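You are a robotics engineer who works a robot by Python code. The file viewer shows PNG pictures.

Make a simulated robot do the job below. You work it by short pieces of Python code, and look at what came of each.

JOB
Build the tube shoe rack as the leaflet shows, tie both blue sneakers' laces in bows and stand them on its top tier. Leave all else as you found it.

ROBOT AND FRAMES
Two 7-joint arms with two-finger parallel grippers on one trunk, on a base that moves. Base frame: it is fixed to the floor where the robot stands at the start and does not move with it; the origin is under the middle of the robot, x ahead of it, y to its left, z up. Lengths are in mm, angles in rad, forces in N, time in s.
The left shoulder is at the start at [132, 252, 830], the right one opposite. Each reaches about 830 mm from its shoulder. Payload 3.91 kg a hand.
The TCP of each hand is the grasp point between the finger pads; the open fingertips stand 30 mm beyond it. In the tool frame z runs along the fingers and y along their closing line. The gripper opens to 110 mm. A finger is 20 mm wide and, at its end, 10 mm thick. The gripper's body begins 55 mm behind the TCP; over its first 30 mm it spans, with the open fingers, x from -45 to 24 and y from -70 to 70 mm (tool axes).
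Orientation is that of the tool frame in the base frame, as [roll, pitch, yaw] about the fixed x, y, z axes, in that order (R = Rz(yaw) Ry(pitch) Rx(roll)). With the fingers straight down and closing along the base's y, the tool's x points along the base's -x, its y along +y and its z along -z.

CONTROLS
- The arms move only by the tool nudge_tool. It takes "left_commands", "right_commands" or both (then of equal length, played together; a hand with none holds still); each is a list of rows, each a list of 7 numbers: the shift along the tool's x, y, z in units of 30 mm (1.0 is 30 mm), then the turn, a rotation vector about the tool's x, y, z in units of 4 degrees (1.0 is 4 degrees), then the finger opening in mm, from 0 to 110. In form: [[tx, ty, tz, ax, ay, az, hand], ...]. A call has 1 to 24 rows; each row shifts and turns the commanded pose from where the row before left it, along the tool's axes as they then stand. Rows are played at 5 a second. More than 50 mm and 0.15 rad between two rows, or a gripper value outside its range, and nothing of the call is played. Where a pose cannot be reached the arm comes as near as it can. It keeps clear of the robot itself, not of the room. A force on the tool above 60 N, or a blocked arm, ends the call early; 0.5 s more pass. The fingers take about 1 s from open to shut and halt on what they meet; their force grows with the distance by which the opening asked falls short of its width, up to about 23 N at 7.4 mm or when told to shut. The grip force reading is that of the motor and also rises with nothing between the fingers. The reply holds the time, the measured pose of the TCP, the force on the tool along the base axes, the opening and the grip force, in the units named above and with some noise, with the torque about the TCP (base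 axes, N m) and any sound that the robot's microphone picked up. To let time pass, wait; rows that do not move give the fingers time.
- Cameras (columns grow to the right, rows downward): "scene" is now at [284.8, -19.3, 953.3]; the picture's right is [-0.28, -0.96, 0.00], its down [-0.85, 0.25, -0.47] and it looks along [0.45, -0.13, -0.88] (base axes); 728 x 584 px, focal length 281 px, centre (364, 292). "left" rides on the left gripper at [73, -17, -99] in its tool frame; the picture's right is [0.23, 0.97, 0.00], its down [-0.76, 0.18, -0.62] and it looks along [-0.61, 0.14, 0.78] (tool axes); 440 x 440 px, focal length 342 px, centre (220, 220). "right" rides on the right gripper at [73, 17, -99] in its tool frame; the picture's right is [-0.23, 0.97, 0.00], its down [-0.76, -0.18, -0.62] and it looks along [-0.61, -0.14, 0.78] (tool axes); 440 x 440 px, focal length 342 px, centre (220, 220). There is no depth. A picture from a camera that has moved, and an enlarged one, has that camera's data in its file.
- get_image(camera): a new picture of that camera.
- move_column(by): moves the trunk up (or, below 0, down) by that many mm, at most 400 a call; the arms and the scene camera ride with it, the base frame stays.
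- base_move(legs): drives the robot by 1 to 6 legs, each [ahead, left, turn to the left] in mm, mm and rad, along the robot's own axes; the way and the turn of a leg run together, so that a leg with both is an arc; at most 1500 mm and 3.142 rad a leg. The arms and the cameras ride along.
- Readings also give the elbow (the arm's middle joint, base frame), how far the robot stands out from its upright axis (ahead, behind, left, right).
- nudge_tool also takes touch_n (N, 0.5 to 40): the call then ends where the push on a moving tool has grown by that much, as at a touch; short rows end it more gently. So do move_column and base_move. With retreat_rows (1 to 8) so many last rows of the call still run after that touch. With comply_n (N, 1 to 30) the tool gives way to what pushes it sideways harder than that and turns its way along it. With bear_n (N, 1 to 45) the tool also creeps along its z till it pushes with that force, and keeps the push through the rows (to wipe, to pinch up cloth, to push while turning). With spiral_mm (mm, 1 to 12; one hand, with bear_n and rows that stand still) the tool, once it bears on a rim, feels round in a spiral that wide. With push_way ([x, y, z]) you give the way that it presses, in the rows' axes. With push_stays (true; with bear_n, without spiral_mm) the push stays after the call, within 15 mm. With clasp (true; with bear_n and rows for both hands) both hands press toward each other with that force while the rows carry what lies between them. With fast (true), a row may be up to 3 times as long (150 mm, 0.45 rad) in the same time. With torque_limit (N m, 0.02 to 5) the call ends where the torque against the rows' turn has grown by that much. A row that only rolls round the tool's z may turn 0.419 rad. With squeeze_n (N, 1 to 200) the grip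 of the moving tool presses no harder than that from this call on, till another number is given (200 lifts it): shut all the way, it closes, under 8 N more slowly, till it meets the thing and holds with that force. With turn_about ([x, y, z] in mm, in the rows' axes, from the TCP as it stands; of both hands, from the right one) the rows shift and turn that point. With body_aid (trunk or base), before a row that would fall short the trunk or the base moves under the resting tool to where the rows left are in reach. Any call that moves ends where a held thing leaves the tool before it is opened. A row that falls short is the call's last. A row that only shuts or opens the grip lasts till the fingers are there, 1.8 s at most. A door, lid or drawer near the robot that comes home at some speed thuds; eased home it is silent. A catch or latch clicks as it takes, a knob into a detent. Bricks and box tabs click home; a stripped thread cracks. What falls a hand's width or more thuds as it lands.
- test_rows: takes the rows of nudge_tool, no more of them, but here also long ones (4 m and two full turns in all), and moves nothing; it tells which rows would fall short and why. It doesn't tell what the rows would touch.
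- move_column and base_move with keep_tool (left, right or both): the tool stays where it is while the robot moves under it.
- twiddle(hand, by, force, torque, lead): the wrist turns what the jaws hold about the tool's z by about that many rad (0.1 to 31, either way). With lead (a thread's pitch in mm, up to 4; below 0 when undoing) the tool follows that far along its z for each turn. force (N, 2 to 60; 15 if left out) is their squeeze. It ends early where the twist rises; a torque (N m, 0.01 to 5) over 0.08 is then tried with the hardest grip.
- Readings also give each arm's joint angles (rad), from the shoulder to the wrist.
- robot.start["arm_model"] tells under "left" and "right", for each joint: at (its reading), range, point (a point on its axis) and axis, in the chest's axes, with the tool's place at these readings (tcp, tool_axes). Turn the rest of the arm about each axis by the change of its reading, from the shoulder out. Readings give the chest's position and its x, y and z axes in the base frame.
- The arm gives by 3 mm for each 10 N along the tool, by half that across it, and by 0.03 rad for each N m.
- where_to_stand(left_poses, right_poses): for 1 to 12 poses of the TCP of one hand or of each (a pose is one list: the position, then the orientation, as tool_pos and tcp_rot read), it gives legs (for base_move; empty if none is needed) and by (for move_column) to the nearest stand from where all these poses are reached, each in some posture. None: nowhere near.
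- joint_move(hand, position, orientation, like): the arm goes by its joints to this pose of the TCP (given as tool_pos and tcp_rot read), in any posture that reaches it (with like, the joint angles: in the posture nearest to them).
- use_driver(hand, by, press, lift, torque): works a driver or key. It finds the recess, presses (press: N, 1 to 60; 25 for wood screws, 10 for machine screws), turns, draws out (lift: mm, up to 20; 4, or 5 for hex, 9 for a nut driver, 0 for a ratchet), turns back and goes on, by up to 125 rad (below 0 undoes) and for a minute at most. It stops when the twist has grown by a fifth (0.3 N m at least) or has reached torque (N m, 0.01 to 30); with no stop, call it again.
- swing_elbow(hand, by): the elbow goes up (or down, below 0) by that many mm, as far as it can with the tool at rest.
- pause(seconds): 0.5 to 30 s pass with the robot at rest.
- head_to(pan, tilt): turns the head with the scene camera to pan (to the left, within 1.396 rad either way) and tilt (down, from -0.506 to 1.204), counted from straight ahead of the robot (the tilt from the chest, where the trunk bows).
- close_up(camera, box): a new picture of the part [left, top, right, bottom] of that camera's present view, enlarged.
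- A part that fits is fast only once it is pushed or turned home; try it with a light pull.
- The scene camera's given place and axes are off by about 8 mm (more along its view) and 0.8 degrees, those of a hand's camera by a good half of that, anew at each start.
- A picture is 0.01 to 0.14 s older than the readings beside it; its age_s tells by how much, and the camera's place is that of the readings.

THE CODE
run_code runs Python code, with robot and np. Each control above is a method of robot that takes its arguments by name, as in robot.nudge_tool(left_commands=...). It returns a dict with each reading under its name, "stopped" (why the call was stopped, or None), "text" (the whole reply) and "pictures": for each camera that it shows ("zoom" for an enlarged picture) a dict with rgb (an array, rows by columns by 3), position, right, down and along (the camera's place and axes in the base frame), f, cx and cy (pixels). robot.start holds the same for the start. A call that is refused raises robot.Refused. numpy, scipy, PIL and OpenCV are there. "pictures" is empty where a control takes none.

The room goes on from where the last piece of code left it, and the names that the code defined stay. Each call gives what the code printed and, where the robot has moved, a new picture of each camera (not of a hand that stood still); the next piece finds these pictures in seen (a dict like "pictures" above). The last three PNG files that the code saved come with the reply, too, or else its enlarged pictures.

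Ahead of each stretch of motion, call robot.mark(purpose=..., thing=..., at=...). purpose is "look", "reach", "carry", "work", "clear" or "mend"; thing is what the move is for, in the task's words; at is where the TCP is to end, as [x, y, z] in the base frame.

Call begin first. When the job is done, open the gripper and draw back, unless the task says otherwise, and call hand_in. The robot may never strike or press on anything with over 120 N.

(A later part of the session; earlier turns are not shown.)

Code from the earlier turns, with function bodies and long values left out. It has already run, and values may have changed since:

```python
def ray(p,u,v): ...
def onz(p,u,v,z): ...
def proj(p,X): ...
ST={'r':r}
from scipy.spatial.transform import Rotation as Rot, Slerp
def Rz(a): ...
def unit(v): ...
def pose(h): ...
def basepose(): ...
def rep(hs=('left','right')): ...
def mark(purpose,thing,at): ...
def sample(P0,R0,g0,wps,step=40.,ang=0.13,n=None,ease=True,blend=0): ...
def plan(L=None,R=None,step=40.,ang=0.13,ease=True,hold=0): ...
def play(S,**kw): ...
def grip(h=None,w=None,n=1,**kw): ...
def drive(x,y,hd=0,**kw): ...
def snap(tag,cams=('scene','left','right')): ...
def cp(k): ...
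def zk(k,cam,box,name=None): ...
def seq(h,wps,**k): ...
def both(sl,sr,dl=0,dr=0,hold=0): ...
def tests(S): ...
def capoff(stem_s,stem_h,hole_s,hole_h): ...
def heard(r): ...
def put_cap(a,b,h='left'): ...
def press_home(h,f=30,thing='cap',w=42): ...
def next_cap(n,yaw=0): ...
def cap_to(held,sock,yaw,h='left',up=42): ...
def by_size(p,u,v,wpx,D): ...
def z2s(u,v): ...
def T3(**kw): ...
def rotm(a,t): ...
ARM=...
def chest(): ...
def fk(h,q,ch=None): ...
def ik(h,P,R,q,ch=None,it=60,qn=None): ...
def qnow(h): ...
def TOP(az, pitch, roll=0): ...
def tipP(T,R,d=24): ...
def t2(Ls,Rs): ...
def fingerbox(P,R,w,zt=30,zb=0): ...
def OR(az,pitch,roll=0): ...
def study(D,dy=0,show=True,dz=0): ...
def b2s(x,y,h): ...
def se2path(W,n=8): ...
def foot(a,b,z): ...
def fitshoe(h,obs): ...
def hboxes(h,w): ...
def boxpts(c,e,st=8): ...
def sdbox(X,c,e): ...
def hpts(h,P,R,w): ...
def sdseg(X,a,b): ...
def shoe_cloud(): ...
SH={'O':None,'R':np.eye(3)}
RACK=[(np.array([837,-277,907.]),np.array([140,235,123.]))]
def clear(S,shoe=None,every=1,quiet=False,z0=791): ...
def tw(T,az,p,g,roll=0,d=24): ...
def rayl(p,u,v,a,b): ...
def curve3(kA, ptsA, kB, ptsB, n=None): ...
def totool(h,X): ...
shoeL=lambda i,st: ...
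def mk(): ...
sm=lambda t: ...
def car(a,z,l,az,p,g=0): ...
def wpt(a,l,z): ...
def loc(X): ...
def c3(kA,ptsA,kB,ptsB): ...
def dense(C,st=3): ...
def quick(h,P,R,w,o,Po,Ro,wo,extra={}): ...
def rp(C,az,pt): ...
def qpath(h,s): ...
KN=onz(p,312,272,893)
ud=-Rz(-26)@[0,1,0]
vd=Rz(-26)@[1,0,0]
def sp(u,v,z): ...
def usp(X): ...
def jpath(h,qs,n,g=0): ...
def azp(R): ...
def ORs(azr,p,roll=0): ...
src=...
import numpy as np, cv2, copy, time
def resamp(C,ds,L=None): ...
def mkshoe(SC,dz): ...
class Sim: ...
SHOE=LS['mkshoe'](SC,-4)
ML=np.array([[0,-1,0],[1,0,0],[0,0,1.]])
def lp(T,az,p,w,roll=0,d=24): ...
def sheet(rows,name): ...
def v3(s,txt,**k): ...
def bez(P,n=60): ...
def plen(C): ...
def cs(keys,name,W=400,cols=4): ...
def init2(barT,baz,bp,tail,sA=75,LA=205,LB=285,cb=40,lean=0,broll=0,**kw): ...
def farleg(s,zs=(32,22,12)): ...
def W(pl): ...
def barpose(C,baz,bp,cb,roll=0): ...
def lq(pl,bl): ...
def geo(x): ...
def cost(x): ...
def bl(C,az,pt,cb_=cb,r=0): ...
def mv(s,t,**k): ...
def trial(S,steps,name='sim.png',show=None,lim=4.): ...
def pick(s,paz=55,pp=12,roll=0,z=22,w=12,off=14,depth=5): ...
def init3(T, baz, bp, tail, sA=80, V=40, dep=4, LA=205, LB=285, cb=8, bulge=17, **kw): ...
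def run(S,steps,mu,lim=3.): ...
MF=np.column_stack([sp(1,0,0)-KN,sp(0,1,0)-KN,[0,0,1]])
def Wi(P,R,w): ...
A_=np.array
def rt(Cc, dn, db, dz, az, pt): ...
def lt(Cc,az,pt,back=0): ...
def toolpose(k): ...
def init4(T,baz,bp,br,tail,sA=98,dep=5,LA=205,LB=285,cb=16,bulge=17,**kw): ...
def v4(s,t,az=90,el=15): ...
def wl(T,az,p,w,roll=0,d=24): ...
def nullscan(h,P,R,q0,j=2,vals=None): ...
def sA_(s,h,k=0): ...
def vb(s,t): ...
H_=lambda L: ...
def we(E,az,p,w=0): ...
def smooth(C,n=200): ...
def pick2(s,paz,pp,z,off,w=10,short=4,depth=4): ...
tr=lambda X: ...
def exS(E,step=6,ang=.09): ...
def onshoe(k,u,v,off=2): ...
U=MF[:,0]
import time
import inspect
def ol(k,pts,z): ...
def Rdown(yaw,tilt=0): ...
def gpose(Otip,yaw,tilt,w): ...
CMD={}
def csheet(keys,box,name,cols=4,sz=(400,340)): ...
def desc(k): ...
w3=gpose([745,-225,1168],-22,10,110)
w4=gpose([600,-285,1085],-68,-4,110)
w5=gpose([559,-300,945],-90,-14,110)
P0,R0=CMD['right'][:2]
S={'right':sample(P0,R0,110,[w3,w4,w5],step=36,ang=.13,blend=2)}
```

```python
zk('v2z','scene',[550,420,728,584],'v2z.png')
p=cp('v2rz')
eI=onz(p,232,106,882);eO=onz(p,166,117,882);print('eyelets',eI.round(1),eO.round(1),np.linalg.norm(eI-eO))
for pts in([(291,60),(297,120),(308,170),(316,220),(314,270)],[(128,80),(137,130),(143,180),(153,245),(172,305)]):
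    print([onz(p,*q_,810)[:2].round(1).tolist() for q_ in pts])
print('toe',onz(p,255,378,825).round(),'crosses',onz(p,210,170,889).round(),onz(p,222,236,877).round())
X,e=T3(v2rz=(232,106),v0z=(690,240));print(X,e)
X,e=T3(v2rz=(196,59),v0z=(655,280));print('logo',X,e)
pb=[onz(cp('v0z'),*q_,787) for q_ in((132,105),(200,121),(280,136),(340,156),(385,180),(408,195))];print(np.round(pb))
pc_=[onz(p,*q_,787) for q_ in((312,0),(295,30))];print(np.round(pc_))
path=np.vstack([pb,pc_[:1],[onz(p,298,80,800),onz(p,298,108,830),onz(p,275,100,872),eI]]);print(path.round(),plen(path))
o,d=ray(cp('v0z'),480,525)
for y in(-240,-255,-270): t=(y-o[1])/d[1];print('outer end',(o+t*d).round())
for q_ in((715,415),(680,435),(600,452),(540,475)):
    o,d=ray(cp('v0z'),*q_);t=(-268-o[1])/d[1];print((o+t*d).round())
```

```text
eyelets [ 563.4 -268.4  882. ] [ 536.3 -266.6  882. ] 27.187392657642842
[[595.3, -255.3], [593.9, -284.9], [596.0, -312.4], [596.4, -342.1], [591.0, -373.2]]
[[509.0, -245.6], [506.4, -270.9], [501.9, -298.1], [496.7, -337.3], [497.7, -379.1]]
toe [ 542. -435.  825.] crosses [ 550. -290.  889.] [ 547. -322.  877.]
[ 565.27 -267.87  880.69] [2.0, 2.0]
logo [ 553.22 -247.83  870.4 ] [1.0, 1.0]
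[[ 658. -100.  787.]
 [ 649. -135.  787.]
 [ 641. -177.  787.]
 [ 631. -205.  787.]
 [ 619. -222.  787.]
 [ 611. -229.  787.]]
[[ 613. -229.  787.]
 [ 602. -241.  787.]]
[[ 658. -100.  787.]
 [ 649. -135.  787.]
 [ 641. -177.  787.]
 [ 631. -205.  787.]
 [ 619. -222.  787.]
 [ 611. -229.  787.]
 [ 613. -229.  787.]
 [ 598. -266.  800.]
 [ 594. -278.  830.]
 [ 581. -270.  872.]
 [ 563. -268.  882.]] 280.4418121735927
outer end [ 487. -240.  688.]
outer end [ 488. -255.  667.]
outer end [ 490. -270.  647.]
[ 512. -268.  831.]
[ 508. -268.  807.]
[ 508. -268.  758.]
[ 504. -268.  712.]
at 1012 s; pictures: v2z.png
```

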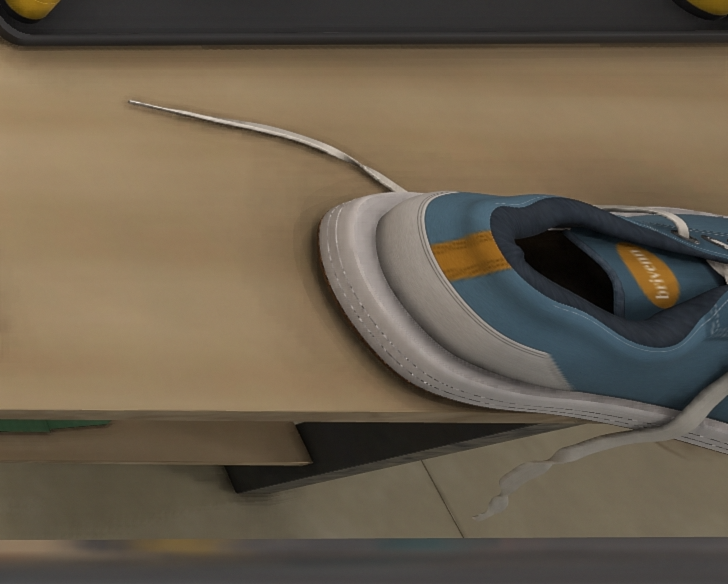

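```python
DY=np.diag([1.,-1,1]);HM={'left':'right','right':'left'}   # recipe hand -> real hand
def setshoe(K,yaw):
    global KN,ud,vd,MF,U,YAW
    KN=A_(K,float);YAW=yaw;vd=Rz(yaw)@A_([1.,0,0]);ud=Rz(yaw)@A_([0,1.,0]);MF=np.column_stack([ud,vd,[0,0,1]]);U=ud
    SH['O']=KN-[0,0,4];SH['R']=Rz(yaw)
def W(pl): P,R,w=pl;return (KN+MF@P,MF@R@DY,w)
def Wi(P,R,w): return (MF.T@(P-KN),MF.T@R@DY,w)
def wl(T,az,p,w,roll=0,d=24): return W(lp(T,az,p,w,roll,d))
def we(E,az,p,w=0):
    R=lp((0,0,0),az,p,w)[1];return wl(A_(E,float)+10*R[:,0]-4*R[:,2],az,p,w)
if len(RACK)==4: RACK.append((A_([856,-200,1072.]),A_([150,62,57.])))
ST1=[('pickB',((165,-20,-96),-80,82,0),((-65,75,139),92,70,0)),
('p0',((-12,-121,165),-69,48,0),((-63,52,140),91,10,0)),
('p1',((1.5,70,135),-76,74,0),((-41,9,104),91,10,0)),
('p2',((2,61,84),-76,78,0),((-41,9,104),91,10,0)),
('p2b',((-60,50,160),-70,60,0),((-41,9,104),91,10,0)),
('p3',((-30,-59,107),-16,18,0),((-41,9,104),91,10,0)),
('p5',((-8,43,55),-16,16,20),((-41,9,104),91,10,0)),
('p7',((-25,-30,61),-34,20,6),((2,-8,86),93,20,0)),
('p8',((-4,-3,27),-50,26,0),((25,3,52),90,62,0)),
('p9',((-58,5,41),-58,40,0),((75,0,68),88,48,0)),
('q2',((-205,5,0),-62,58,0),((190,0,0),86,36,0)),
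('q3',((130,-89,-68),-28,76,0),((141,43,48),106,70,0)),
('gA',((92,27,30),-74,64,0),((141,43,48),106,70,0)),
('pB',((34,22,70),-76,35,25),((120,-80,-96),31,88,0)),
('up',((-3,-2,41),-78,21,84),((34,-28,199),108,70,0)),
('dr',((-3,-2,41),-78,21,84),((-62,58,-14),150,70,0)),
('dr2',((-3,-2,41),-78,21,84),((30,90,90),110,60,0)),
('in',((6,-2,44),-78,21,82),((-5,20,13),59,7,0)),
('e1',((-9,12,36),-86,82,84),((15,0,13),90,24,0)),
('e2',((-48,2,9),-90,80,0),((78,-2,7),22,46,74))]
def evalseq(seq_,q0=None,db=(0,0),verbose=True):
    ch=chest();ch=(ch[0]+[db[0],db[1],0],ch[1])
    q=dict(q0) if q0 else {'right':A_([1.06,0.0,-1.1,1.02,0.99,-1.62,1.27]),'left':qnow('left')};prev=None
    for nm,L,R in seq_:
        tg={'right':wl(L[0],L[1],L[2],3,L[3]),'left':wl(R[0],R[1],R[2],3,R[3])};o=nm.ljust(6);arm={}
        for h in('right','left'):
            P,Rr,w=tg[h]
            if prev:
                rv=Rot.from_matrix(Rr@prev[h][1].T).as_rotvec()
                for a in np.linspace(0,1,7)[1:-1]: q[h],e,ps=ik(h,prev[h][0]*(1-a)+P*a,Rot.from_rotvec(rv*a).as_matrix()@prev[h][1],q[h],ch=ch,it=25)
            q[h],e,ps=ik(h,P,Rr,q[h],ch=ch,it=80);arm[h]=ps
            mg=np.minimum(q[h]-ARM[h]['rng'][:,0],ARM[h]['rng'][:,1]-q[h]);A=np.array([ps[3]+(ps[5]-ps[3])*t for t in np.linspace(0,1,12)])
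            X=np.vstack(list(hpts(h,P,Rr,3).values()))
            rk=min(min(sdbox(A,c,e_).min()-58,sdbox(X,c,e_).min()) for c,e_ in (RACK[0],RACK[4]))
            o+=' %s e%4.1f m%.2f(j%d) rk%4.0f az%4.0f|'%(h[0],e,mg.min(),mg.argmin()+1,rk,A[:,2].min()-58-791)
        A=np.array([arm['left'][3]+(arm['left'][5]-arm['left'][3])*t for t in np.linspace(0,1,12)])
        o+=' arms %.0f'%(sdseg(A,arm['right'][3],arm['right'][5]).min()-116)
        prev=tg
        if verbose: print(o)
for K,yw,db in(((729,330,893),15,(0,0)),((729,330,893),22,(0,45))):
    setshoe(K,yw);print(K,yw,db);evalseq(ST1,db=db)
print({k:v for k,v in ST['all'].items() if 'out' in k or 'stand' in k})
```

```text
(729, 330, 893) 15 (0, 0)
pickB  r e 0.0 m0.19(j2) rk 178 az 160| l e 0.1 m0.67(j2) rk 315 az 372| arms 114
p0     r e 0.1 m0.11(j4) rk  96 az 257| l e 0.0 m0.79(j4) rk 315 az 209| arms 284
p1     r e 0.0 m0.46(j6) rk 106 az 322| l e 0.2 m0.67(j4) rk 325 az 185| arms 188
p2     r e 0.1 m0.48(j6) rk  94 az 303| l e 0.2 m0.67(j4) rk 325 az 185| arms 147
p2b    r e 0.8 m0.59(j6) rk  58 az 300| l e 0.2 m0.67(j4) rk 325 az 185| arms 272
p3     r e 0.3 m0.09(j4) rk 195 az 121| l e 0.2 m0.67(j4) rk 325 az 185| arms 255
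p5     r e 0.5 m0.52(j4) rk 141 az 127| l e 0.2 m0.67(j4) rk 325 az 185| arms 173
p7     r e 0.9 m0.31(j4) rk 125 az 176| l e 0.3 m0.55(j4) rk 361 az 203| arms 279
p8     r e 0.0 m0.55(j4) rk  59 az 165| l e 0.0 m0.56(j4) rk 383 az 285| arms 212
p9     r e 0.2 m0.35(j3) rk  74 az 223| l e 0.6 m0.39(j4) rk 430 az 271| arms 309
q2     r e 0.8 m0.00(j3) rk   6 az 226| l e 0.1 m0.50(j4) rk 542 az 170| arms 555
q3     r e 0.7 m0.00(j2) rk 301 az 184| l e 0.0 m0.62(j4) rk 504 az 293| arms 132
gA     r e 0.1 m0.37(j3) rk 218 az 266| l e 0.0 m0.62(j4) rk 504 az 293| arms 104
pB     r e 0.1 m0.79(j3) rk  58 az 237| l e 0.0 m0.52(j4) rk 401 az 162| arms 162
up     r e 0.0 m0.23(j7) rk  19 az 162| l e 0.0 m0.52(j4) rk 390 az 389| arms 299
dr     r e 0.0 m0.23(j7) rk  19 az 162| l e 0.2 m0.45(j2) rk 280 az 231| arms 133
dr2    r e 0.0 m0.23(j7) rk  19 az 162| l e 0.0 m0.80(j6) rk 412 az 319| arms 287
in     r e 0.0 m0.29(j7) rk  21 az 165| l e 0.0 m0.64(j4) rk 359 az  83| arms 262
e1     r e 0.0 m0.64(j2) rk 130 az 292| l e 0.2 m0.59(j3) rk 374 az 144| arms 174
e2     r e 0.3 m0.69(j3) rk  97 az 264| l e 0.1 m0.19(j2) rk 349 az  80| arms 151
(729, 330, 893) 22 (0, 45)
pickB  r e 0.0 m0.38(j2) rk 159 az 160| l e 0.0 m0.58(j2) rk 325 az 375| arms 122
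p0     r e 0.1 m0.15(j4) rk 122 az 286| l e 0.1 m0.76(j4) rk 322 az 221| arms 284
p1     r e 0.0 m0.45(j6) rk 116 az 325| l e 0.2 m0.65(j4) rk 326 az 185| arms 188
p2     r e 0.1 m0.48(j6) rk 104 az 306| l e 0.2 m0.65(j4) rk 326 az 185| arms 147
p2b    r e 0.7 m0.57(j6) rk  81 az 309| l e 0.2 m0.65(j4) rk 326 az 185| arms 272
p3     r e 0.2 m0.07(j4) rk 188 az 155| l e 0.2 m0.65(j4) rk 326 az 185| arms 255
p5     r e 0.7 m0.48(j4) rk 149 az 135| l e 0.2 m0.65(j4) rk 326 az 185| arms 173
p7     r e 0.0 m0.34(j4) rk 111 az 178| l e 0.1 m0.51(j4) rk 359 az 203| arms 279
p8     r e 0.0 m0.59(j4) rk  57 az 165| l e 0.0 m0.57(j4) rk 381 az 256| arms 212
p9     r e 0.8 m0.00(j3) rk  96 az 223| l e 0.6 m0.34(j4) rk 426 az 248| arms 309
q2     r e 0.7 m0.00(j3) rk  12 az 226| l e 0.0 m0.33(j4) rk 535 az 170| arms 555
q3     r e 0.4 m0.02(j2) rk 335 az 184| l e 0.0 m0.53(j4) rk 502 az 293| arms 128
gA     r e14.5 m0.00(j3) rk 301 az 270| l e 0.0 m0.53(j4) rk 502 az 293| arms 98
pB     r e 0.0 m0.44(j3) rk 116 az 237| l e 0.0 m0.46(j6) rk 388 az 162| arms 162
up     r e 0.0 m0.93(j3) rk  23 az 162| l e 0.0 m0.47(j6) rk 386 az 351| arms 299
dr     r e 0.0 m0.93(j3) rk  23 az 162| l e 0.3 m0.35(j2) rk 296 az 231| arms 133
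dr2    r e 0.0 m0.93(j3) rk  23 az 162| l e 0.0 m0.76(j6) rk 421 az 291| arms 286
in     r e 0.0 m0.92(j3) rk  28 az 165| l e 0.5 m0.64(j2) rk 361 az  74| arms 262
e1     r e 0.1 m0.22(j3) rk 248 az 292| l e 0.1 m0.62(j4) rk 373 az 144| arms 174
e2     r e 0.5 m0.00(j3) rk 191 az 264| l e 0.9 m0.00(j2) rk 337 az 106| arms 151
{'stands out': [514.0, 280.0, 563.0, 725.0], "left joints allow a turn about the tool's z of": [1.92, -4.014], "right joints allow a turn about the tool's z of": [1.745, -4.189], 'left hand out of reach, approached as far as the arm can': 'row 8 (row 8: joint 4 at its end (1 is at the shoulder); short by 30.0 mm and 0.017 rad)'}
at 1012 s; pictures: none, as the robot has not moved
```

```python
p=cp('v2s')
print('blue rag',[onz(p,*q_,800).round().tolist() for q_ in((221,414),(200,450),(165,478),(130,500),(180,399))])
print('orange',[onz(p,*q_,790).round().tolist() for q_ in((230,370),(250,340))],'board',[onz(p,*q_,791).round().tolist() for q_ in((251,512),(293,336),(318,396),(303,507))])
setshoe((729,340,893),18);evalseq(ST1,db=(0,50))
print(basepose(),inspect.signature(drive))
CMD={}
tipR=A_([548.3,-300.5,800.]);gR=gpose(tipR,-93,-14,110)
tr_=[gpose(tipR+[8,8,90],-93,-14,0),gpose([582,-215,978],-92,-14,0),gpose([592,60,980],-90,-14,0),gpose([640,290,980],-90,-14,0),gpose([678,466,962],-90,-14,0)]
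S=plan(R=[gR]+tr_,step=45);tests(S)
q=qnow('right')
for P,R,w in [gR]+tr_:
    q,e,ps=ik('right',P,R,q,it=80);print(q.round(2),np.round(e,2),ps[3].round(),ps[5].round())
```

```text
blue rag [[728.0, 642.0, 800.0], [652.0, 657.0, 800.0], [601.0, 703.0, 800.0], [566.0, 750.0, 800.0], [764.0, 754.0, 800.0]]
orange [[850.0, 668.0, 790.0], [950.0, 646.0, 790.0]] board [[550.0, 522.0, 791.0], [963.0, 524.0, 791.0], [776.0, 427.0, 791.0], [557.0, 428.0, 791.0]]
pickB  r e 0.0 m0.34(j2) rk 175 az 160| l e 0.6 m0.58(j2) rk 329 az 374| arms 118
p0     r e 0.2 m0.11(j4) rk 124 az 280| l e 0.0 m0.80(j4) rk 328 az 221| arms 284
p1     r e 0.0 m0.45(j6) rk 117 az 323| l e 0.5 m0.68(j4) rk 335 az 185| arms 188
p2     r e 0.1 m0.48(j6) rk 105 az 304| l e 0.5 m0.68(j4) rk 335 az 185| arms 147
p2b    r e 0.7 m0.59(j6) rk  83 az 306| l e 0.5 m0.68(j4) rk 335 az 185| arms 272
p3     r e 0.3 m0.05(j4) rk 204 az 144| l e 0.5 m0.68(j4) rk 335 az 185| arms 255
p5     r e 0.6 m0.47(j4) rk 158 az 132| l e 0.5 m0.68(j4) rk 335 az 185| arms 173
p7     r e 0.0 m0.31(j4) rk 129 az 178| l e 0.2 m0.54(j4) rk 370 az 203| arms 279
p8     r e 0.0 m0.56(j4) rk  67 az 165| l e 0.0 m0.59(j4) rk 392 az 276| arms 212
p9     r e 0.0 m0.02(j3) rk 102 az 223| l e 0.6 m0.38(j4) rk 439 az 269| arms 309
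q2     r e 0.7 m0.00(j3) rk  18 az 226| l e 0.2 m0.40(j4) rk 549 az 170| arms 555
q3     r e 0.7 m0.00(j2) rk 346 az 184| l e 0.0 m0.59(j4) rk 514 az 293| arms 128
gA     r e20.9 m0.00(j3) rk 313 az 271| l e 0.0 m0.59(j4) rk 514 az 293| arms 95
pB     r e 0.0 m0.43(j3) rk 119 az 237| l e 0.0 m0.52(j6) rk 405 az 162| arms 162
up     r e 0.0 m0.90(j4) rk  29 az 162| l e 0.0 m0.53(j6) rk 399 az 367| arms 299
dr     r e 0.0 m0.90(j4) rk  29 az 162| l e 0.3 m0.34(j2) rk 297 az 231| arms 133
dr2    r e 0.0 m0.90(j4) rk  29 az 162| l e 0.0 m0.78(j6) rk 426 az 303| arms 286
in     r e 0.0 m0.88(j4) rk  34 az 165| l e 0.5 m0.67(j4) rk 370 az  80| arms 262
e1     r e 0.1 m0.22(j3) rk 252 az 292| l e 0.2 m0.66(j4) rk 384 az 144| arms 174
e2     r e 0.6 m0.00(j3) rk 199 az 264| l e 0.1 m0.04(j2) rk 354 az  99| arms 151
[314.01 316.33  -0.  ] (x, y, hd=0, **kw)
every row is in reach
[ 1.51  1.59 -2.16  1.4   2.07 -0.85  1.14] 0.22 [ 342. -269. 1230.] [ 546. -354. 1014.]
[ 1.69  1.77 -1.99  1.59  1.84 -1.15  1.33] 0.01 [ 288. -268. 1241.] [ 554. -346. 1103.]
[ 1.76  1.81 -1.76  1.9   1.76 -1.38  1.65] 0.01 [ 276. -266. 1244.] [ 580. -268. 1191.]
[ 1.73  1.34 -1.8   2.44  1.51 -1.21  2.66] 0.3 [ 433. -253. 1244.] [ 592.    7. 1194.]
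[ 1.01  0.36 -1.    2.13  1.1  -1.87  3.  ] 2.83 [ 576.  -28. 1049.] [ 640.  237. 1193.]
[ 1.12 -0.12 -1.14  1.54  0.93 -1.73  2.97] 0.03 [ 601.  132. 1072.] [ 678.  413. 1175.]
at 1012 s; pictures: scene
```

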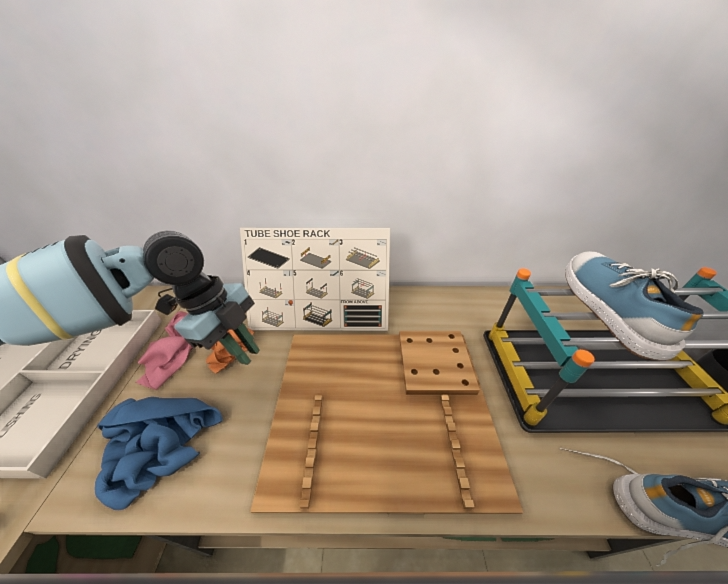

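```python
CMD={}
ga=gpose(tipR+[0,-2,26],-93,-14,110)
r=play(plan(R=[ga],step=22));
r=play(plan(R=[gR],step=5,hold=1),touch_n=4);rep()
snap('v3',('right',))
if not r['stopped']:
    r=grip('right',0);rep()
    mark('carry','right blue sneaker',[765,352,835])
    r=play(plan(R=[gpose(tipR+[1,1,22],-93,-14,0)],step=8,hold=2));rep()
    snap('v4',('scene','right'))
```

```text
left P [ 749.01  535.07 1018.8 ] z [-0.116, -0.288, -0.95] y [0.929, -0.37, -0.001] F [-0.11  0.71 -0.5 ] T [-0.02, -0.01, 0.0] w 14.6 gf 0.0 q [1.56, 0.9, -1.44, 1.8, 1.72, -1.42, -1.08]
right P [ 548.13 -308.03  830.  ] z [0.008, 0.241, -0.97] y [0.999, -0.048, -0.003] F [0.22 0.01 0.2 ] T [-0.05, 0.03, 0.01] w 109.4 gf 0.1 q [1.46, 1.6, -2.07, 1.42, 2.06, -0.87, 1.14]
t 1015.2 stopped None []
left P [ 748.92  535.11 1018.8 ] z [-0.116, -0.288, -0.95] y [0.929, -0.37, -0.001] F [-0.66 -0.47  0.5 ] T [-0.02, -0.0, -0.02] w 14.6 gf 0.0 q [1.56, 0.9, -1.44, 1.8, 1.72, -1.42, -1.08]
right P [ 547.73 -307.95  830.  ] z [0.007, 0.243, -0.97] y [0.999, -0.054, -0.006] F [-0.09  1.25 -0.8 ] T [-0.01, 0.0, 0.01] w 97.6 gf 23.2 q [1.46, 1.6, -2.07, 1.42, 2.06, -0.86, 1.15]
t 1016.2 stopped None []
left P [ 749.15  534.89 1018.8 ] z [-0.116, -0.288, -0.95] y [0.929, -0.37, -0.001] F [ 0.5  -0.12  0.1 ] T [0.01, 0.0, 0.01] w 14.6 gf 0.1 q [1.56, 0.9, -1.44, 1.8, 1.72, -1.42, -1.08]
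right P [ 550.3  -305.72  854.  ] z [0.007, 0.242, -0.97] y [0.999, -0.054, -0.006] F [ 0.41 -0.08 -3.4 ] T [-0.12, 0.0, -0.01] w 97.6 gf 23.0 q [1.48, 1.66, -2.01, 1.48, 1.98, -0.93, 1.21]
t 1017.6 stopped None []
at 1018 s; pictures: scene, right
```

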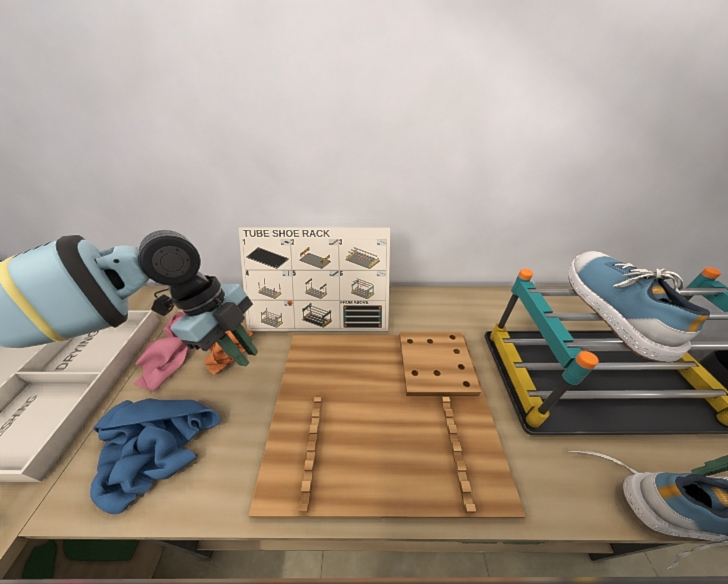

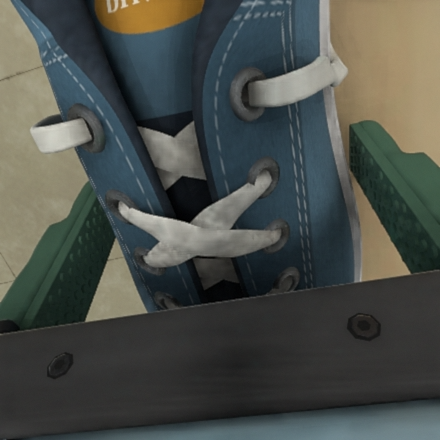

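```python
Pc,Rc=gR[0],gR[1]
Oin=Rc.T@(A_([550,-267.5,785+98.])-Pc);Rin=Rc.T@Rz(-93)
shoeR=lambda i,st:(st['right'][0]+st['right'][1]@Oin,st['right'][1]@Rin)
def fp(T,az,p,w,roll=0): R=OR(az,p,roll);return (A_(T,float)-24*R[:,2],R,w)
tr_=[gpose([550,-275,945],-93,-14,0),gpose([584,-160,982],-92,-14,0),gpose([596,60,982],-88,-14,0),gpose([645,290,982],-80,-14,0),gpose([690,463,962],-75,-14,0)]
P0,R0=CMD['right'][:2]
sr=sample(P0,R0,0,tr_,step=40,ang=.1,blend=2)
Lpre=fp([575,512,893],-25,32,30)
sl=seq('left',[Lpre],step=20,ang=.11)
print(len(sr),len(sl))
S=both(sl,sr,dl=max(0,len(sr)-len(sl)-6));tests(S);clear(S,shoe=shoeR)
print(qpath('left',S['left'])[0][-1].round(2),qpath('left',S['left'])[1][3].round(),qpath('right',S['right'])[0][-1].round(2))
Q,_=qpath('right',S['right']);print(np.abs(np.diff(Q,axis=0)).max(1).round(2))
```

```text
24 16
left hand would fall short: row 15 (row 15: joint 4 at its end (1 is at the shoulder); short by 7.0 mm and 0.052 rad; another posture of the arm reaches the last pose; with body_aid the robot looks for a place from which the rows are in reach)
arms 266.9@23  | fingers 120.2@23 ltipa/tipb | hand-arm 199.4@23 rbody | hands 138.3@23 ldark/body | l_armz 155.6@17  | l_bench 69.7@23 cam | l_jmarg 0.0@13  | l_shoe 69.6@23 body | l_tipbench 90.3@17 tipa | l_tipshoe 53.7@22 tipa | r_armz 207.2@0  | r_bench 128.2@0 body | r_jmarg 1.0@18  | r_shoe 11.1@0 body | r_tipbench 49.4@0 tipb | r_tipshoe -7.5@0 fina | rack 44.2@10 rbody
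[ 0.35  1.24 -1.4   2.51 -0.73 -0.94  1.49] [ 358.  873. 1114.] [ 1.59 -0.04 -1.6   1.47  1.48 -1.3   2.81]
[0.11 0.11 0.08 0.12 0.12 0.13 0.12 0.13 0.14 0.14 0.15 0.14 0.14 0.14 0.14 0.13 0.13 0.12 0.12 0.12 0.14 0.15 0.08]
at 1018 s; pictures: scene
```

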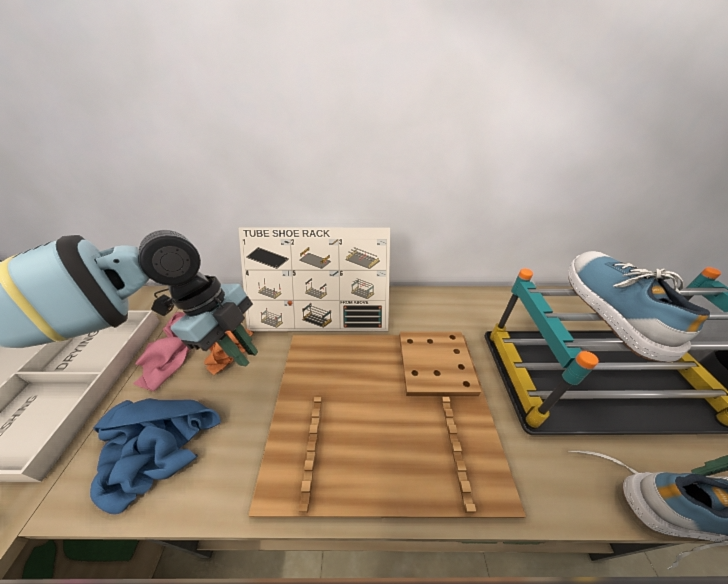

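```python
_,_,ps=ik('left',*pose('left'),qnow('left'));print([p_.round().tolist() for p_ in ps])
tr_=[gpose([550,-275,945],-93,-14,0),gpose([584,-160,982],-92,-14,0),gpose([598,60,982],-88,-14,0),gpose([660,280,982],-80,-14,0),gpose([730,463,962],-75,-14,0)]
sr=sample(P0,R0,0,tr_,step=41,ang=.1,blend=2)
Lpre=fp([622,508,884],-27,30,30)
sl=seq('left',[Lpre],step=20,ang=.11)
print(len(sr),len(sl))
S=both(sl,sr,dl=max(0,len(sr)-len(sl)-6));tests(S);clear(S,shoe=shoeR)
print(qpath('left',S['left'])[0][-1].round(2),qpath('left',S['left'])[1][3].round(),qpath('right',S['right'])[0][-1].round(2))
```

```text
[[331.0, 498.0, 1247.0], [331.0, 568.0, 1247.0], [391.0, 646.0, 1234.0], [556.0, 811.0, 1204.0], [641.0, 753.0, 1200.0], [771.0, 590.0, 1199.0], [765.0, 574.0, 1147.0]]
23 16
every row is in reach
arms 270.1@22  | fingers 118.5@22 ltipa/tipb | hand-arm 199.1@22 rbody | hands 140.8@22 ldark/body | l_armz 142.2@16  | l_bench 55.6@22 cam | l_jmarg 9.2@14  | l_shoe 61.2@22 body | l_tipbench 81.3@16 tipa | l_tipshoe 55.4@21 fina | r_armz 208.5@0  | r_bench 129.4@0 body | r_jmarg 7.2@16  | r_shoe 11.1@0 body | r_tipbench 50.6@0 tipb | r_tipshoe -7.5@0 fina | rack 44.2@9 rbody
[ 0.28  1.18 -1.16  2.41 -0.6  -0.77  1.41] [ 357.  865. 1096.] [ 1.6  -0.07 -1.58  1.31  1.53 -1.31  2.67]
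at 1018 s; pictures: scene
```

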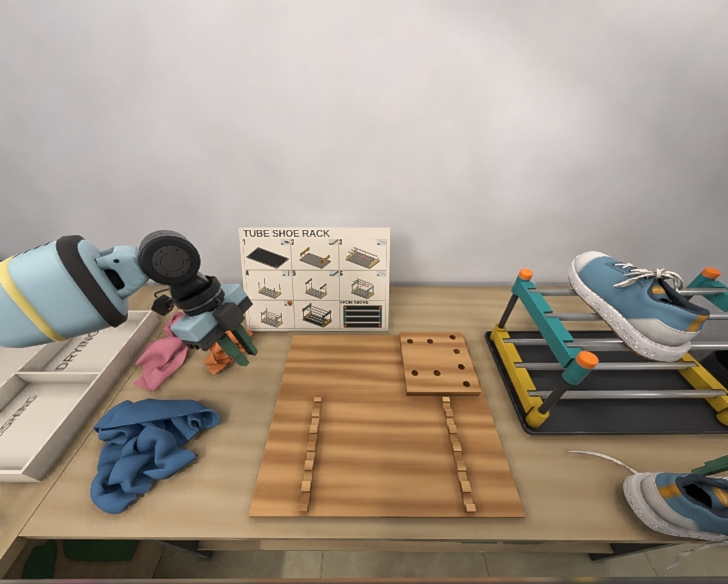

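```python
tr_[-1]=gpose([730,463,955],-75,-14,0)
sr=sample(P0,R0,0,tr_,step=40,ang=.1,blend=2)
S=both(sl,sr,dl=max(0,len(sr)-len(sl)-6));print(len(S['right']))
r=play(S);rep()
if not r['stopped']:
    r=drive(314,366,0);rep();print(basepose())
CMD={}
snap('v5')
zk('v5z','scene',[170,280,420,500],'v5z.png');zk('v5lz','left',[100,0,340,240],'v5lz.png')
```

```text
24
left P [603.02 516.8  895.7 ] z [0.773, -0.392, -0.499] y [0.451, 0.892, -0.002] F [-0.57 -0.29  0.4 ] T [-0.0, -0.01, 0.0] w 30.3 gf 0.1 q [0.22, 1.16, -1.11, 2.4, -0.59, -0.76, 1.38]
right P [729.91 459.32 983.6 ] z [-0.066, 0.233, -0.97] y [0.966, 0.258, -0.003] F [-0.44 -0.24 -3.2 ] T [-0.05, -0.02, -0.03] w 97.6 gf 23.0 q [1.59, -0.08, -1.63, 1.28, 1.55, -1.27, 2.66]
t 1023.0 stopped None []
base [313.39 362.84] 0.14 None [485.0, 280.0, 616.0, 310.0]
left P [602.89 566.28 895.  ] z [0.775, -0.39, -0.498] y [0.449, 0.894, -0.002] F [ 0.47  0.55 -0.5 ] T [0.02, 0.0, 0.0] w 30.3 gf 0.0 q [0.22, 1.16, -1.11, 2.4, -0.59, -0.76, 1.38]
right P [730.76 507.58 983.5 ] z [-0.066, 0.232, -0.97] y [0.966, 0.259, -0.003] F [ 0.23 -0.22 -3.7 ] T [-0.09, -0.0, 0.01] w 97.6 gf 23.1 q [1.59, -0.08, -1.63, 1.29, 1.55, -1.27, 2.66]
t 1024.7 stopped None []
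[313.39 362.84   0.  ]
at 1025 s; pictures: scene, right, left, v5z.png, v5lz.png
```

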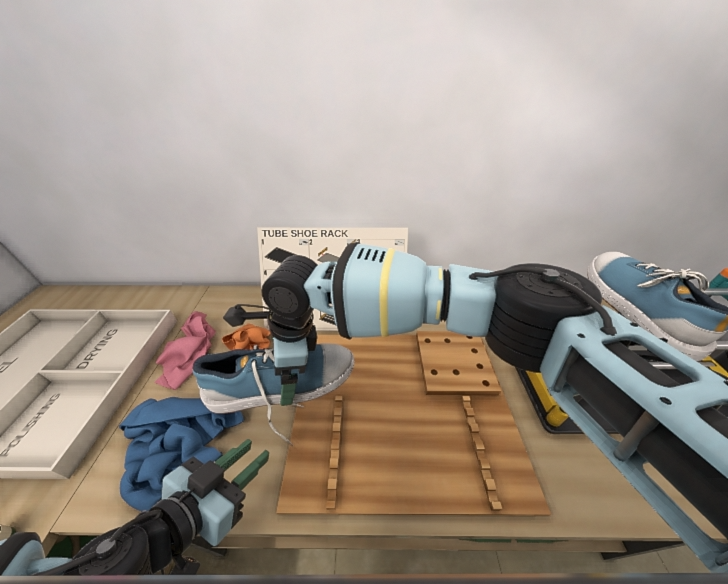

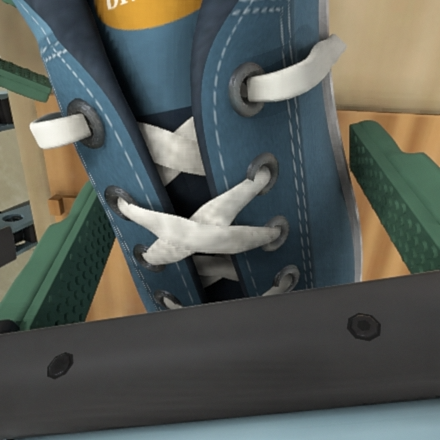

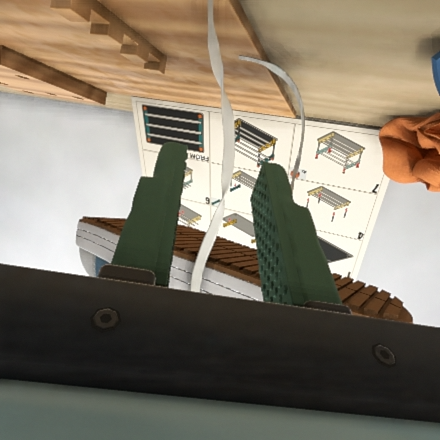

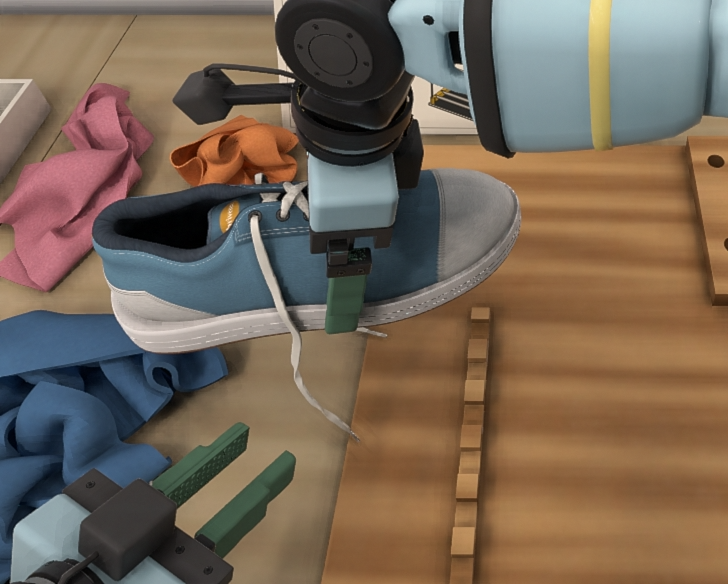

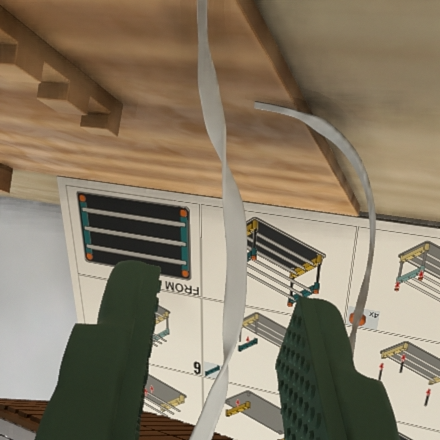

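```python
pl_=[(194,290),(203,258),(222,205),(228,160),(229,115),(222,80),(213,40),(211,0),(210,-40)]
Xo=c3('v5z',[(296,338),(296,358),(297,377),(306,396),(318,406),(330,415),(344,426)],'v5l',pl_);print(Xo.round(1))
Pr,Rr=pose('right');Os=Pr+Rr@Oin;Rs=Rr@Rin;eo=Os+Rs@A_([0,-14,-1]);ei=Os+Rs@A_([0,14,-1]);print('eyelets',eo.round(),ei.round())
print('end on board?',onz(cp('v5z'),358,440,792).round(),onz(cp('v5z'),358,440,800).round())
up_=[eo,Os+Rs@A_([0,-26,-8]),Os+Rs@A_([3,-38,-40]),Os+Rs@A_([6,-49,-75]),Os+Rs@A_([7,-51,-96])]
print(np.round(up_));path=np.vstack([up_,Xo,[onz(cp('v5z'),358,440,792)]]);print('s',np.cumsum(np.linalg.norm(np.diff(path,axis=0),axis=1)).round())
X,e=T3(v5z=(388,335),v5lz=(256,104));print('inner end',X.round(),e)
p=cp('v5l')
for q_ in((270,66),(290,80),(301,105),(300,150),(295,180)):
    o,d=ray(p,*q_);t=(768-o[0])/d[0];print((o+t*d).round())
print([totool('left',x).round(1).tolist() for x in Xo])
```

```text
res [0.2, 0.0, 0.4, 0.0, 0.2, 0.4, 0.2]
[[679.  537.1 932.6]
 [676.2 541.8 908.5]
 [671.  544.  890.1]
 [668.2 542.3 864.6]
 [668.7 537.5 845.7]
 [667.9 531.2 831.1]
 [666.5 523.3 813.5]]
eyelets [ 707.  543. 1036.] [ 734.  550. 1036.]
end on board? [664. 515. 792.] [661. 514. 800.]
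[[ 707.  543. 1036.]
 [ 695.  540. 1029.]
 [ 684.  534.  998.]
 [ 674.  528.  963.]
 [ 673.  526.  942.]]
s [ 14.  48.  85. 106. 121. 146. 165. 191. 210. 226. 246. 269.]
inner end [753. 507. 788.] [0.2, 0.2]
[768. 529. 788.]
[768. 548. 798.]
[768. 561. 816.]
[768. 568. 851.]
[768. 569. 875.]
[[-72.9, 8.0, 51.6], [-49.7, 10.9, 59.7], [-31.0, 10.7, 63.9], [-8.0, 7.9, 75.1], [7.1, 3.9, 86.7], [18.7, -2.1, 95.9], [32.8, -9.7, 106.6]]
at 1025 s; pictures: none, as the robot has not moved
```

```python
CMD={}
Rl=OR(-27,30,0);Tg=A_([668.6,538.5,849.])+4*Rl[:,2]
gL=fp(Tg,-27,30,24);mid_=fp(Tg-26*Rl[:,2],-27,30,26)
S=plan(L=[mid_,gL],step=14,hold=1);clear(S,shoe=shoeR)
mark('reach','right sneaker outer lace',gL[0])
r=play(S);rep()
snap('v6',('scene','left'))
zk('v6z','scene',[220,380,330,470],'v6z.png');zk('v6lz','left',[130,60,310,240],'v6lz.png')
```

```text
arms 239.8@5  | fingers 87.3@0 rtipb/tipb | hand-arm 139.9@6 rtipb | hands 67.3@5 ldark/tipb | l_armz 105.1@6  | l_bench 18.6@6 cam | l_jmarg 14.1@0  | l_shoe 25.4@5 dark | l_tipbench 44.3@5 tipa | l_tipshoe 52.4@0 fina | rack 88.9@6 ltipb
left P [653.56 546.5  858.1 ] z [0.77, -0.395, -0.501] y [0.457, 0.889, 0.001] F [-0.36  0.17 -0.5 ] T [0.0, -0.02, -0.01] w 24.8 gf 0.0 q [0.34, 1.0, -1.12, 2.19, -0.48, -0.68, 1.29]
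right P [730.82 507.   983.6 ] z [-0.066, 0.232, -0.97] y [0.966, 0.259, -0.003] F [ 0.36  0.06 -3.7 ] T [-0.07, -0.0, 0.0] w 97.6 gf 23.0 q [1.59, -0.08, -1.63, 1.28, 1.55, -1.27, 2.66]
t 1027.2 stopped None []
at 1028 s; pictures: scene, left, v6z.png, v6lz.png
```

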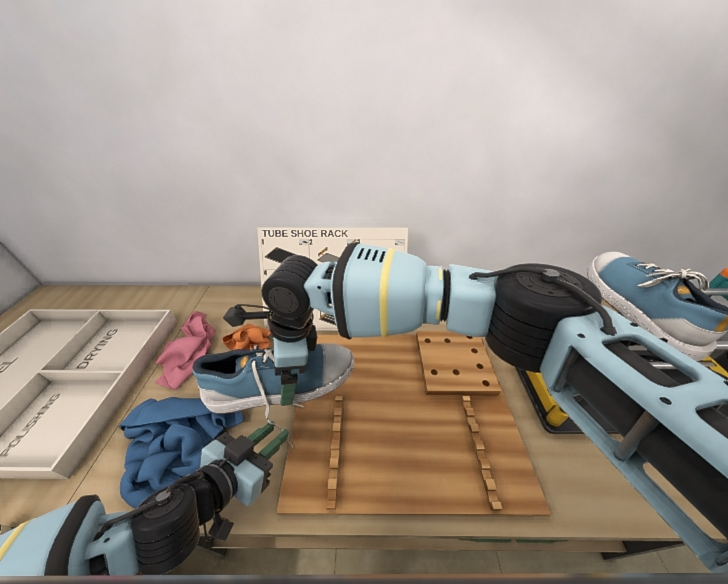

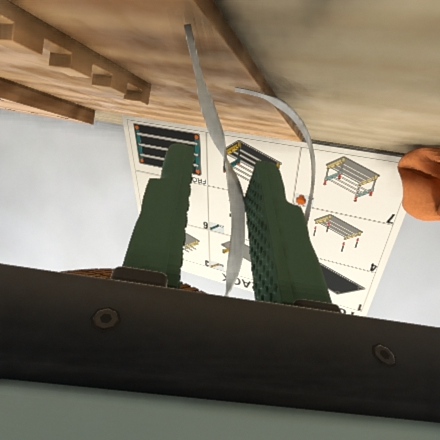

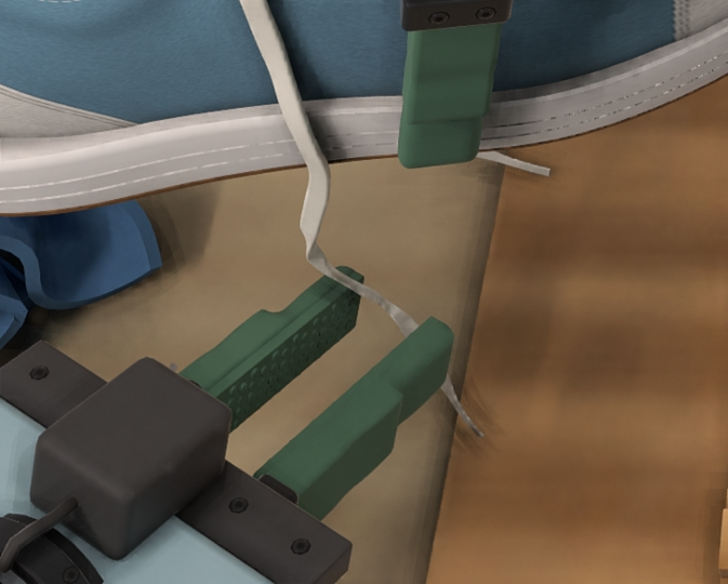

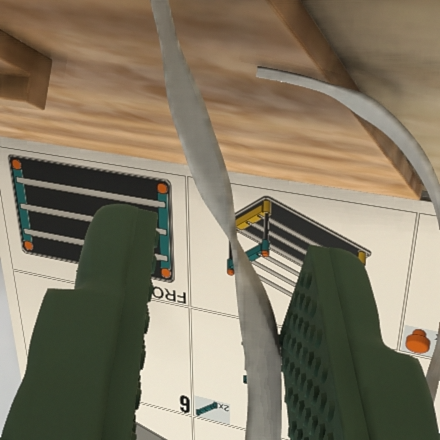

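```python
Xo=c3('v6z',[(318,262),(345,282),(375,297),(400,318),(447,385),(482,436)],'v6l',[(228,298),(236,260),(238,210),(228,170),(222,145),(208,110),(197,70),(188,25)])
print([totool('left',x).round(1).tolist() for x in Xo]);print(Xo.round())
```

```text
res [0.0, 0.0, 0.2, 0.2, 0.0, 1.8]
[[-29.3, 15.7, 5.7], [-15.6, 13.2, 17.5], [-5.9, 8.4, 27.6], [4.0, 2.7, 34.9], [28.3, -13.0, 45.0], [48.2, -23.5, 53.8]]
[[678. 551. 881.]
 [680. 548. 863.]
 [681. 542. 849.]
 [680. 536. 837.]
 [670. 524. 811.]
 [663. 515. 789.]]
at 1028 s; pictures: none, as the robot has not moved
```

```python
X,e=T3(v5lz=(223,155),v6lz=(230,228));print('node',X.round(1),totool('left',X).round(1),e)
print(np.round(proj(cp('v6z'),X)),np.round(proj(cp('v5z'),X)))
X,e=T3(v6lz=(230,228),v6z=(378,299));print(X.round(1),totool('left',X).round(1),e)
X,e=T3(v6l=(188,25),v6z=(482,436));print('end',X.round(1),totool('left',X).round(1),e)
Pl,Rl=pose('left')
for c_ in((-10,12.4,30),(10,12.4,30),(-10,-12.4,30),(-10,-22.4,30),(-10,22.4,30)): print(c_,np.round(proj(cp('v6z'),Pl+Rl@A_(c_))),np.round(proj(cp('v6lz'),Pl+Rl@A_(c_))))
zk('v6z2','scene',[258,408,298,448],'v6z2.png')
```

```text
node [646.4 544.3 838.4] [19.7 -5.3  5.2] [3.6, 3.6]
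[347. 430.] [304. 441.]
[683.  539.2 837.7] [ 2.9  6.9 35.7] [5.0, 5.0]
end [662.8 515.4 789.4] [ 48.2 -23.5  53.8] [0.9, 0.9]
(-10, 12.4, 30) [372. 276.] [264. 324.]
(10, 12.4, 30) [362. 328.] [294. 231.]
(-10, -12.4, 30) [434. 313.] [134. 298.]
(-10, -22.4, 30) [460. 328.] [ 80. 288.]
(-10, 22.4, 30) [347. 261.] [315. 334.]
at 1028 s; pictures: v6z2.png
```

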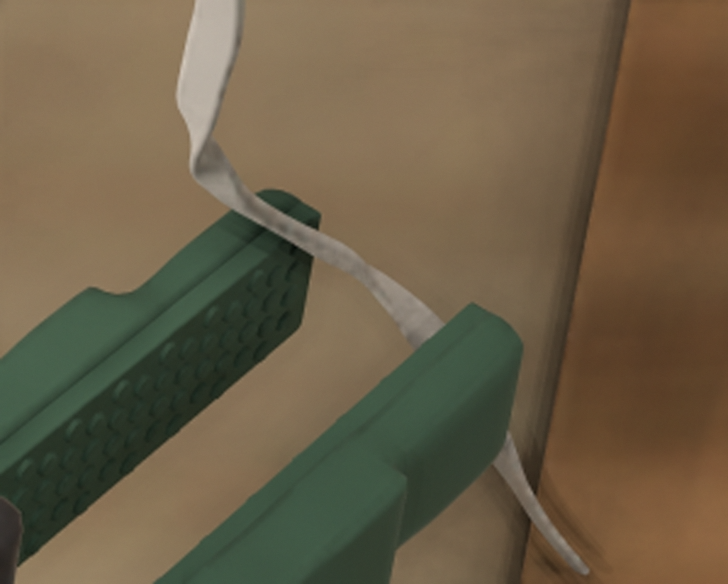

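```python
Pl,Rl=CMD['left'][:2]
d_=unit(A_([Rl[0,2],Rl[1,2],0]))*13.5+Rl[:,1]*2+[0,0,1]
S=plan(L=[(Pl+d_,Rl,24)],step=7)
S['left']+= [(Pl+d_,Rl,10),(Pl+d_,Rl,0),(Pl+d_,Rl,0),(Pl+d_,Rl,0)]
r=play(S);rep()
snap('v7',('scene','left'))
zk('v7z','scene',[250,395,310,455],'v7z.png');zk('v7lz','left',[130,20,330,240],'v7lz.png')
```

```text
left P [666.74 541.65 858.2 ] z [0.77, -0.395, -0.501] y [0.457, 0.889, 0.002] F [ 0.27  0.1  -0.2 ] T [-0.02, -0.0, -0.04] w 3.2 gf 9.4 q [0.38, 0.97, -1.12, 2.17, -0.43, -0.68, 1.26]
right P [730.82 507.   983.6 ] z [-0.066, 0.232, -0.97] y [0.966, 0.259, -0.003] F [ 0.85 -0.06 -3.2 ] T [-0.09, 0.03, -0.02] w 97.6 gf 22.9 q [1.59, -0.08, -1.63, 1.28, 1.55, -1.27, 2.66]
t 1034.7 stopped None []
at 1035 s; pictures: scene, left, v7z.png, v7lz.png
```

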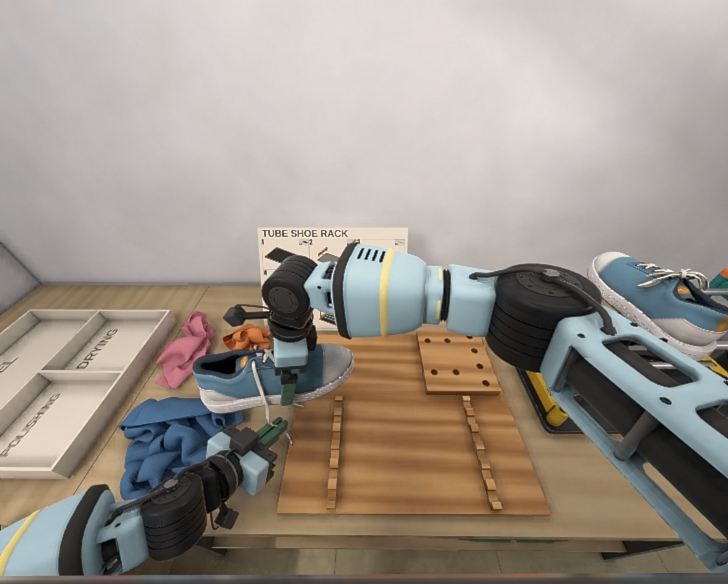

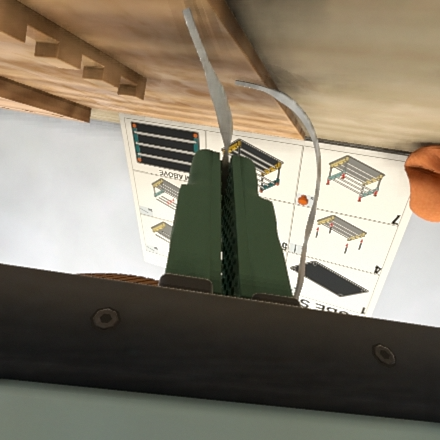

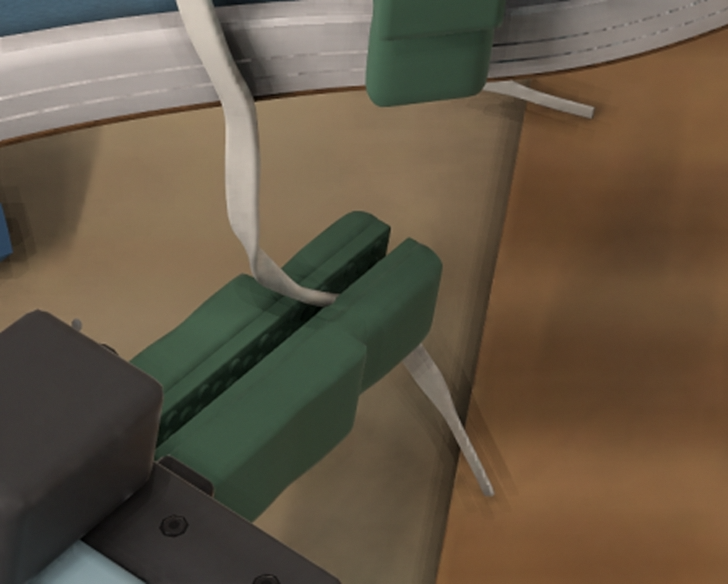

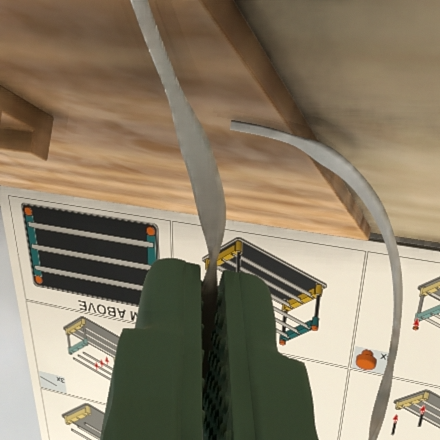

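```python
q00=qnow('right')
for T in((765,555,796),(760,515,796),(720,540,796),(720,500,796)):
    o=str(T)
    for az,p in((75,60),(75,70),(75,80),(90,80)):
        P,R,w=fp(T,az,p,15);q=q00.copy()
        P0_,R0_=pose('right');rv=Rot.from_matrix(R@R0_.T).as_rotvec()
        for a in np.linspace(0,1,12)[1:]: q,e,ps=ik('right',P0_*(1-a)+P*a,Rot.from_rotvec(rv*a).as_matrix()@R0_,q,it=60)
        o+=' | %d/%d e%.1f q2 %.2f q4 %.2f q6 %.2f'%(az,p,e,q[1],q[3],q[5])
    print(o)
zk('v7z2','scene',[230,330,430,530],'v7z2.png')
```

```text
(765, 555, 796) | 75/60 e0.1 q2 -0.18 q4 0.96 q6 -0.60 | 75/70 e0.0 q2 -0.29 q4 0.79 q6 -0.84 | 75/80 e60.7 q2 -0.40 q4 0.47 q6 -1.07 | 90/80 e92.3 q2 -0.40 q4 0.37 q6 -1.09
(760, 515, 796) | 75/60 e0.1 q2 -0.06 q4 1.15 q6 -0.55 | 75/70 e0.0 q2 -0.14 q4 1.03 q6 -0.81 | 75/80 e0.0 q2 -0.26 q4 0.83 q6 -1.02 | 90/80 e0.0 q2 -0.28 q4 0.77 q6 -1.05
(720, 540, 796) | 75/60 e0.1 q2 -0.13 q4 1.23 q6 -0.51 | 75/70 e0.0 q2 -0.18 q4 1.12 q6 -0.79 | 75/80 e0.0 q2 -0.30 q4 0.93 q6 -1.01 | 90/80 e0.0 q2 -0.30 q4 0.88 q6 -1.03
(720, 500, 796) | 75/60 e0.1 q2 -0.03 q4 1.37 q6 -0.47 | 75/70 e0.0 q2 -0.07 q4 1.27 q6 -0.76 | 75/80 e0.7 q2 -0.16 q4 1.13 q6 -0.99 | 90/80 e0.7 q2 -0.16 q4 1.09 q6 -1.01
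at 1035 s; pictures: v7z2.png
```

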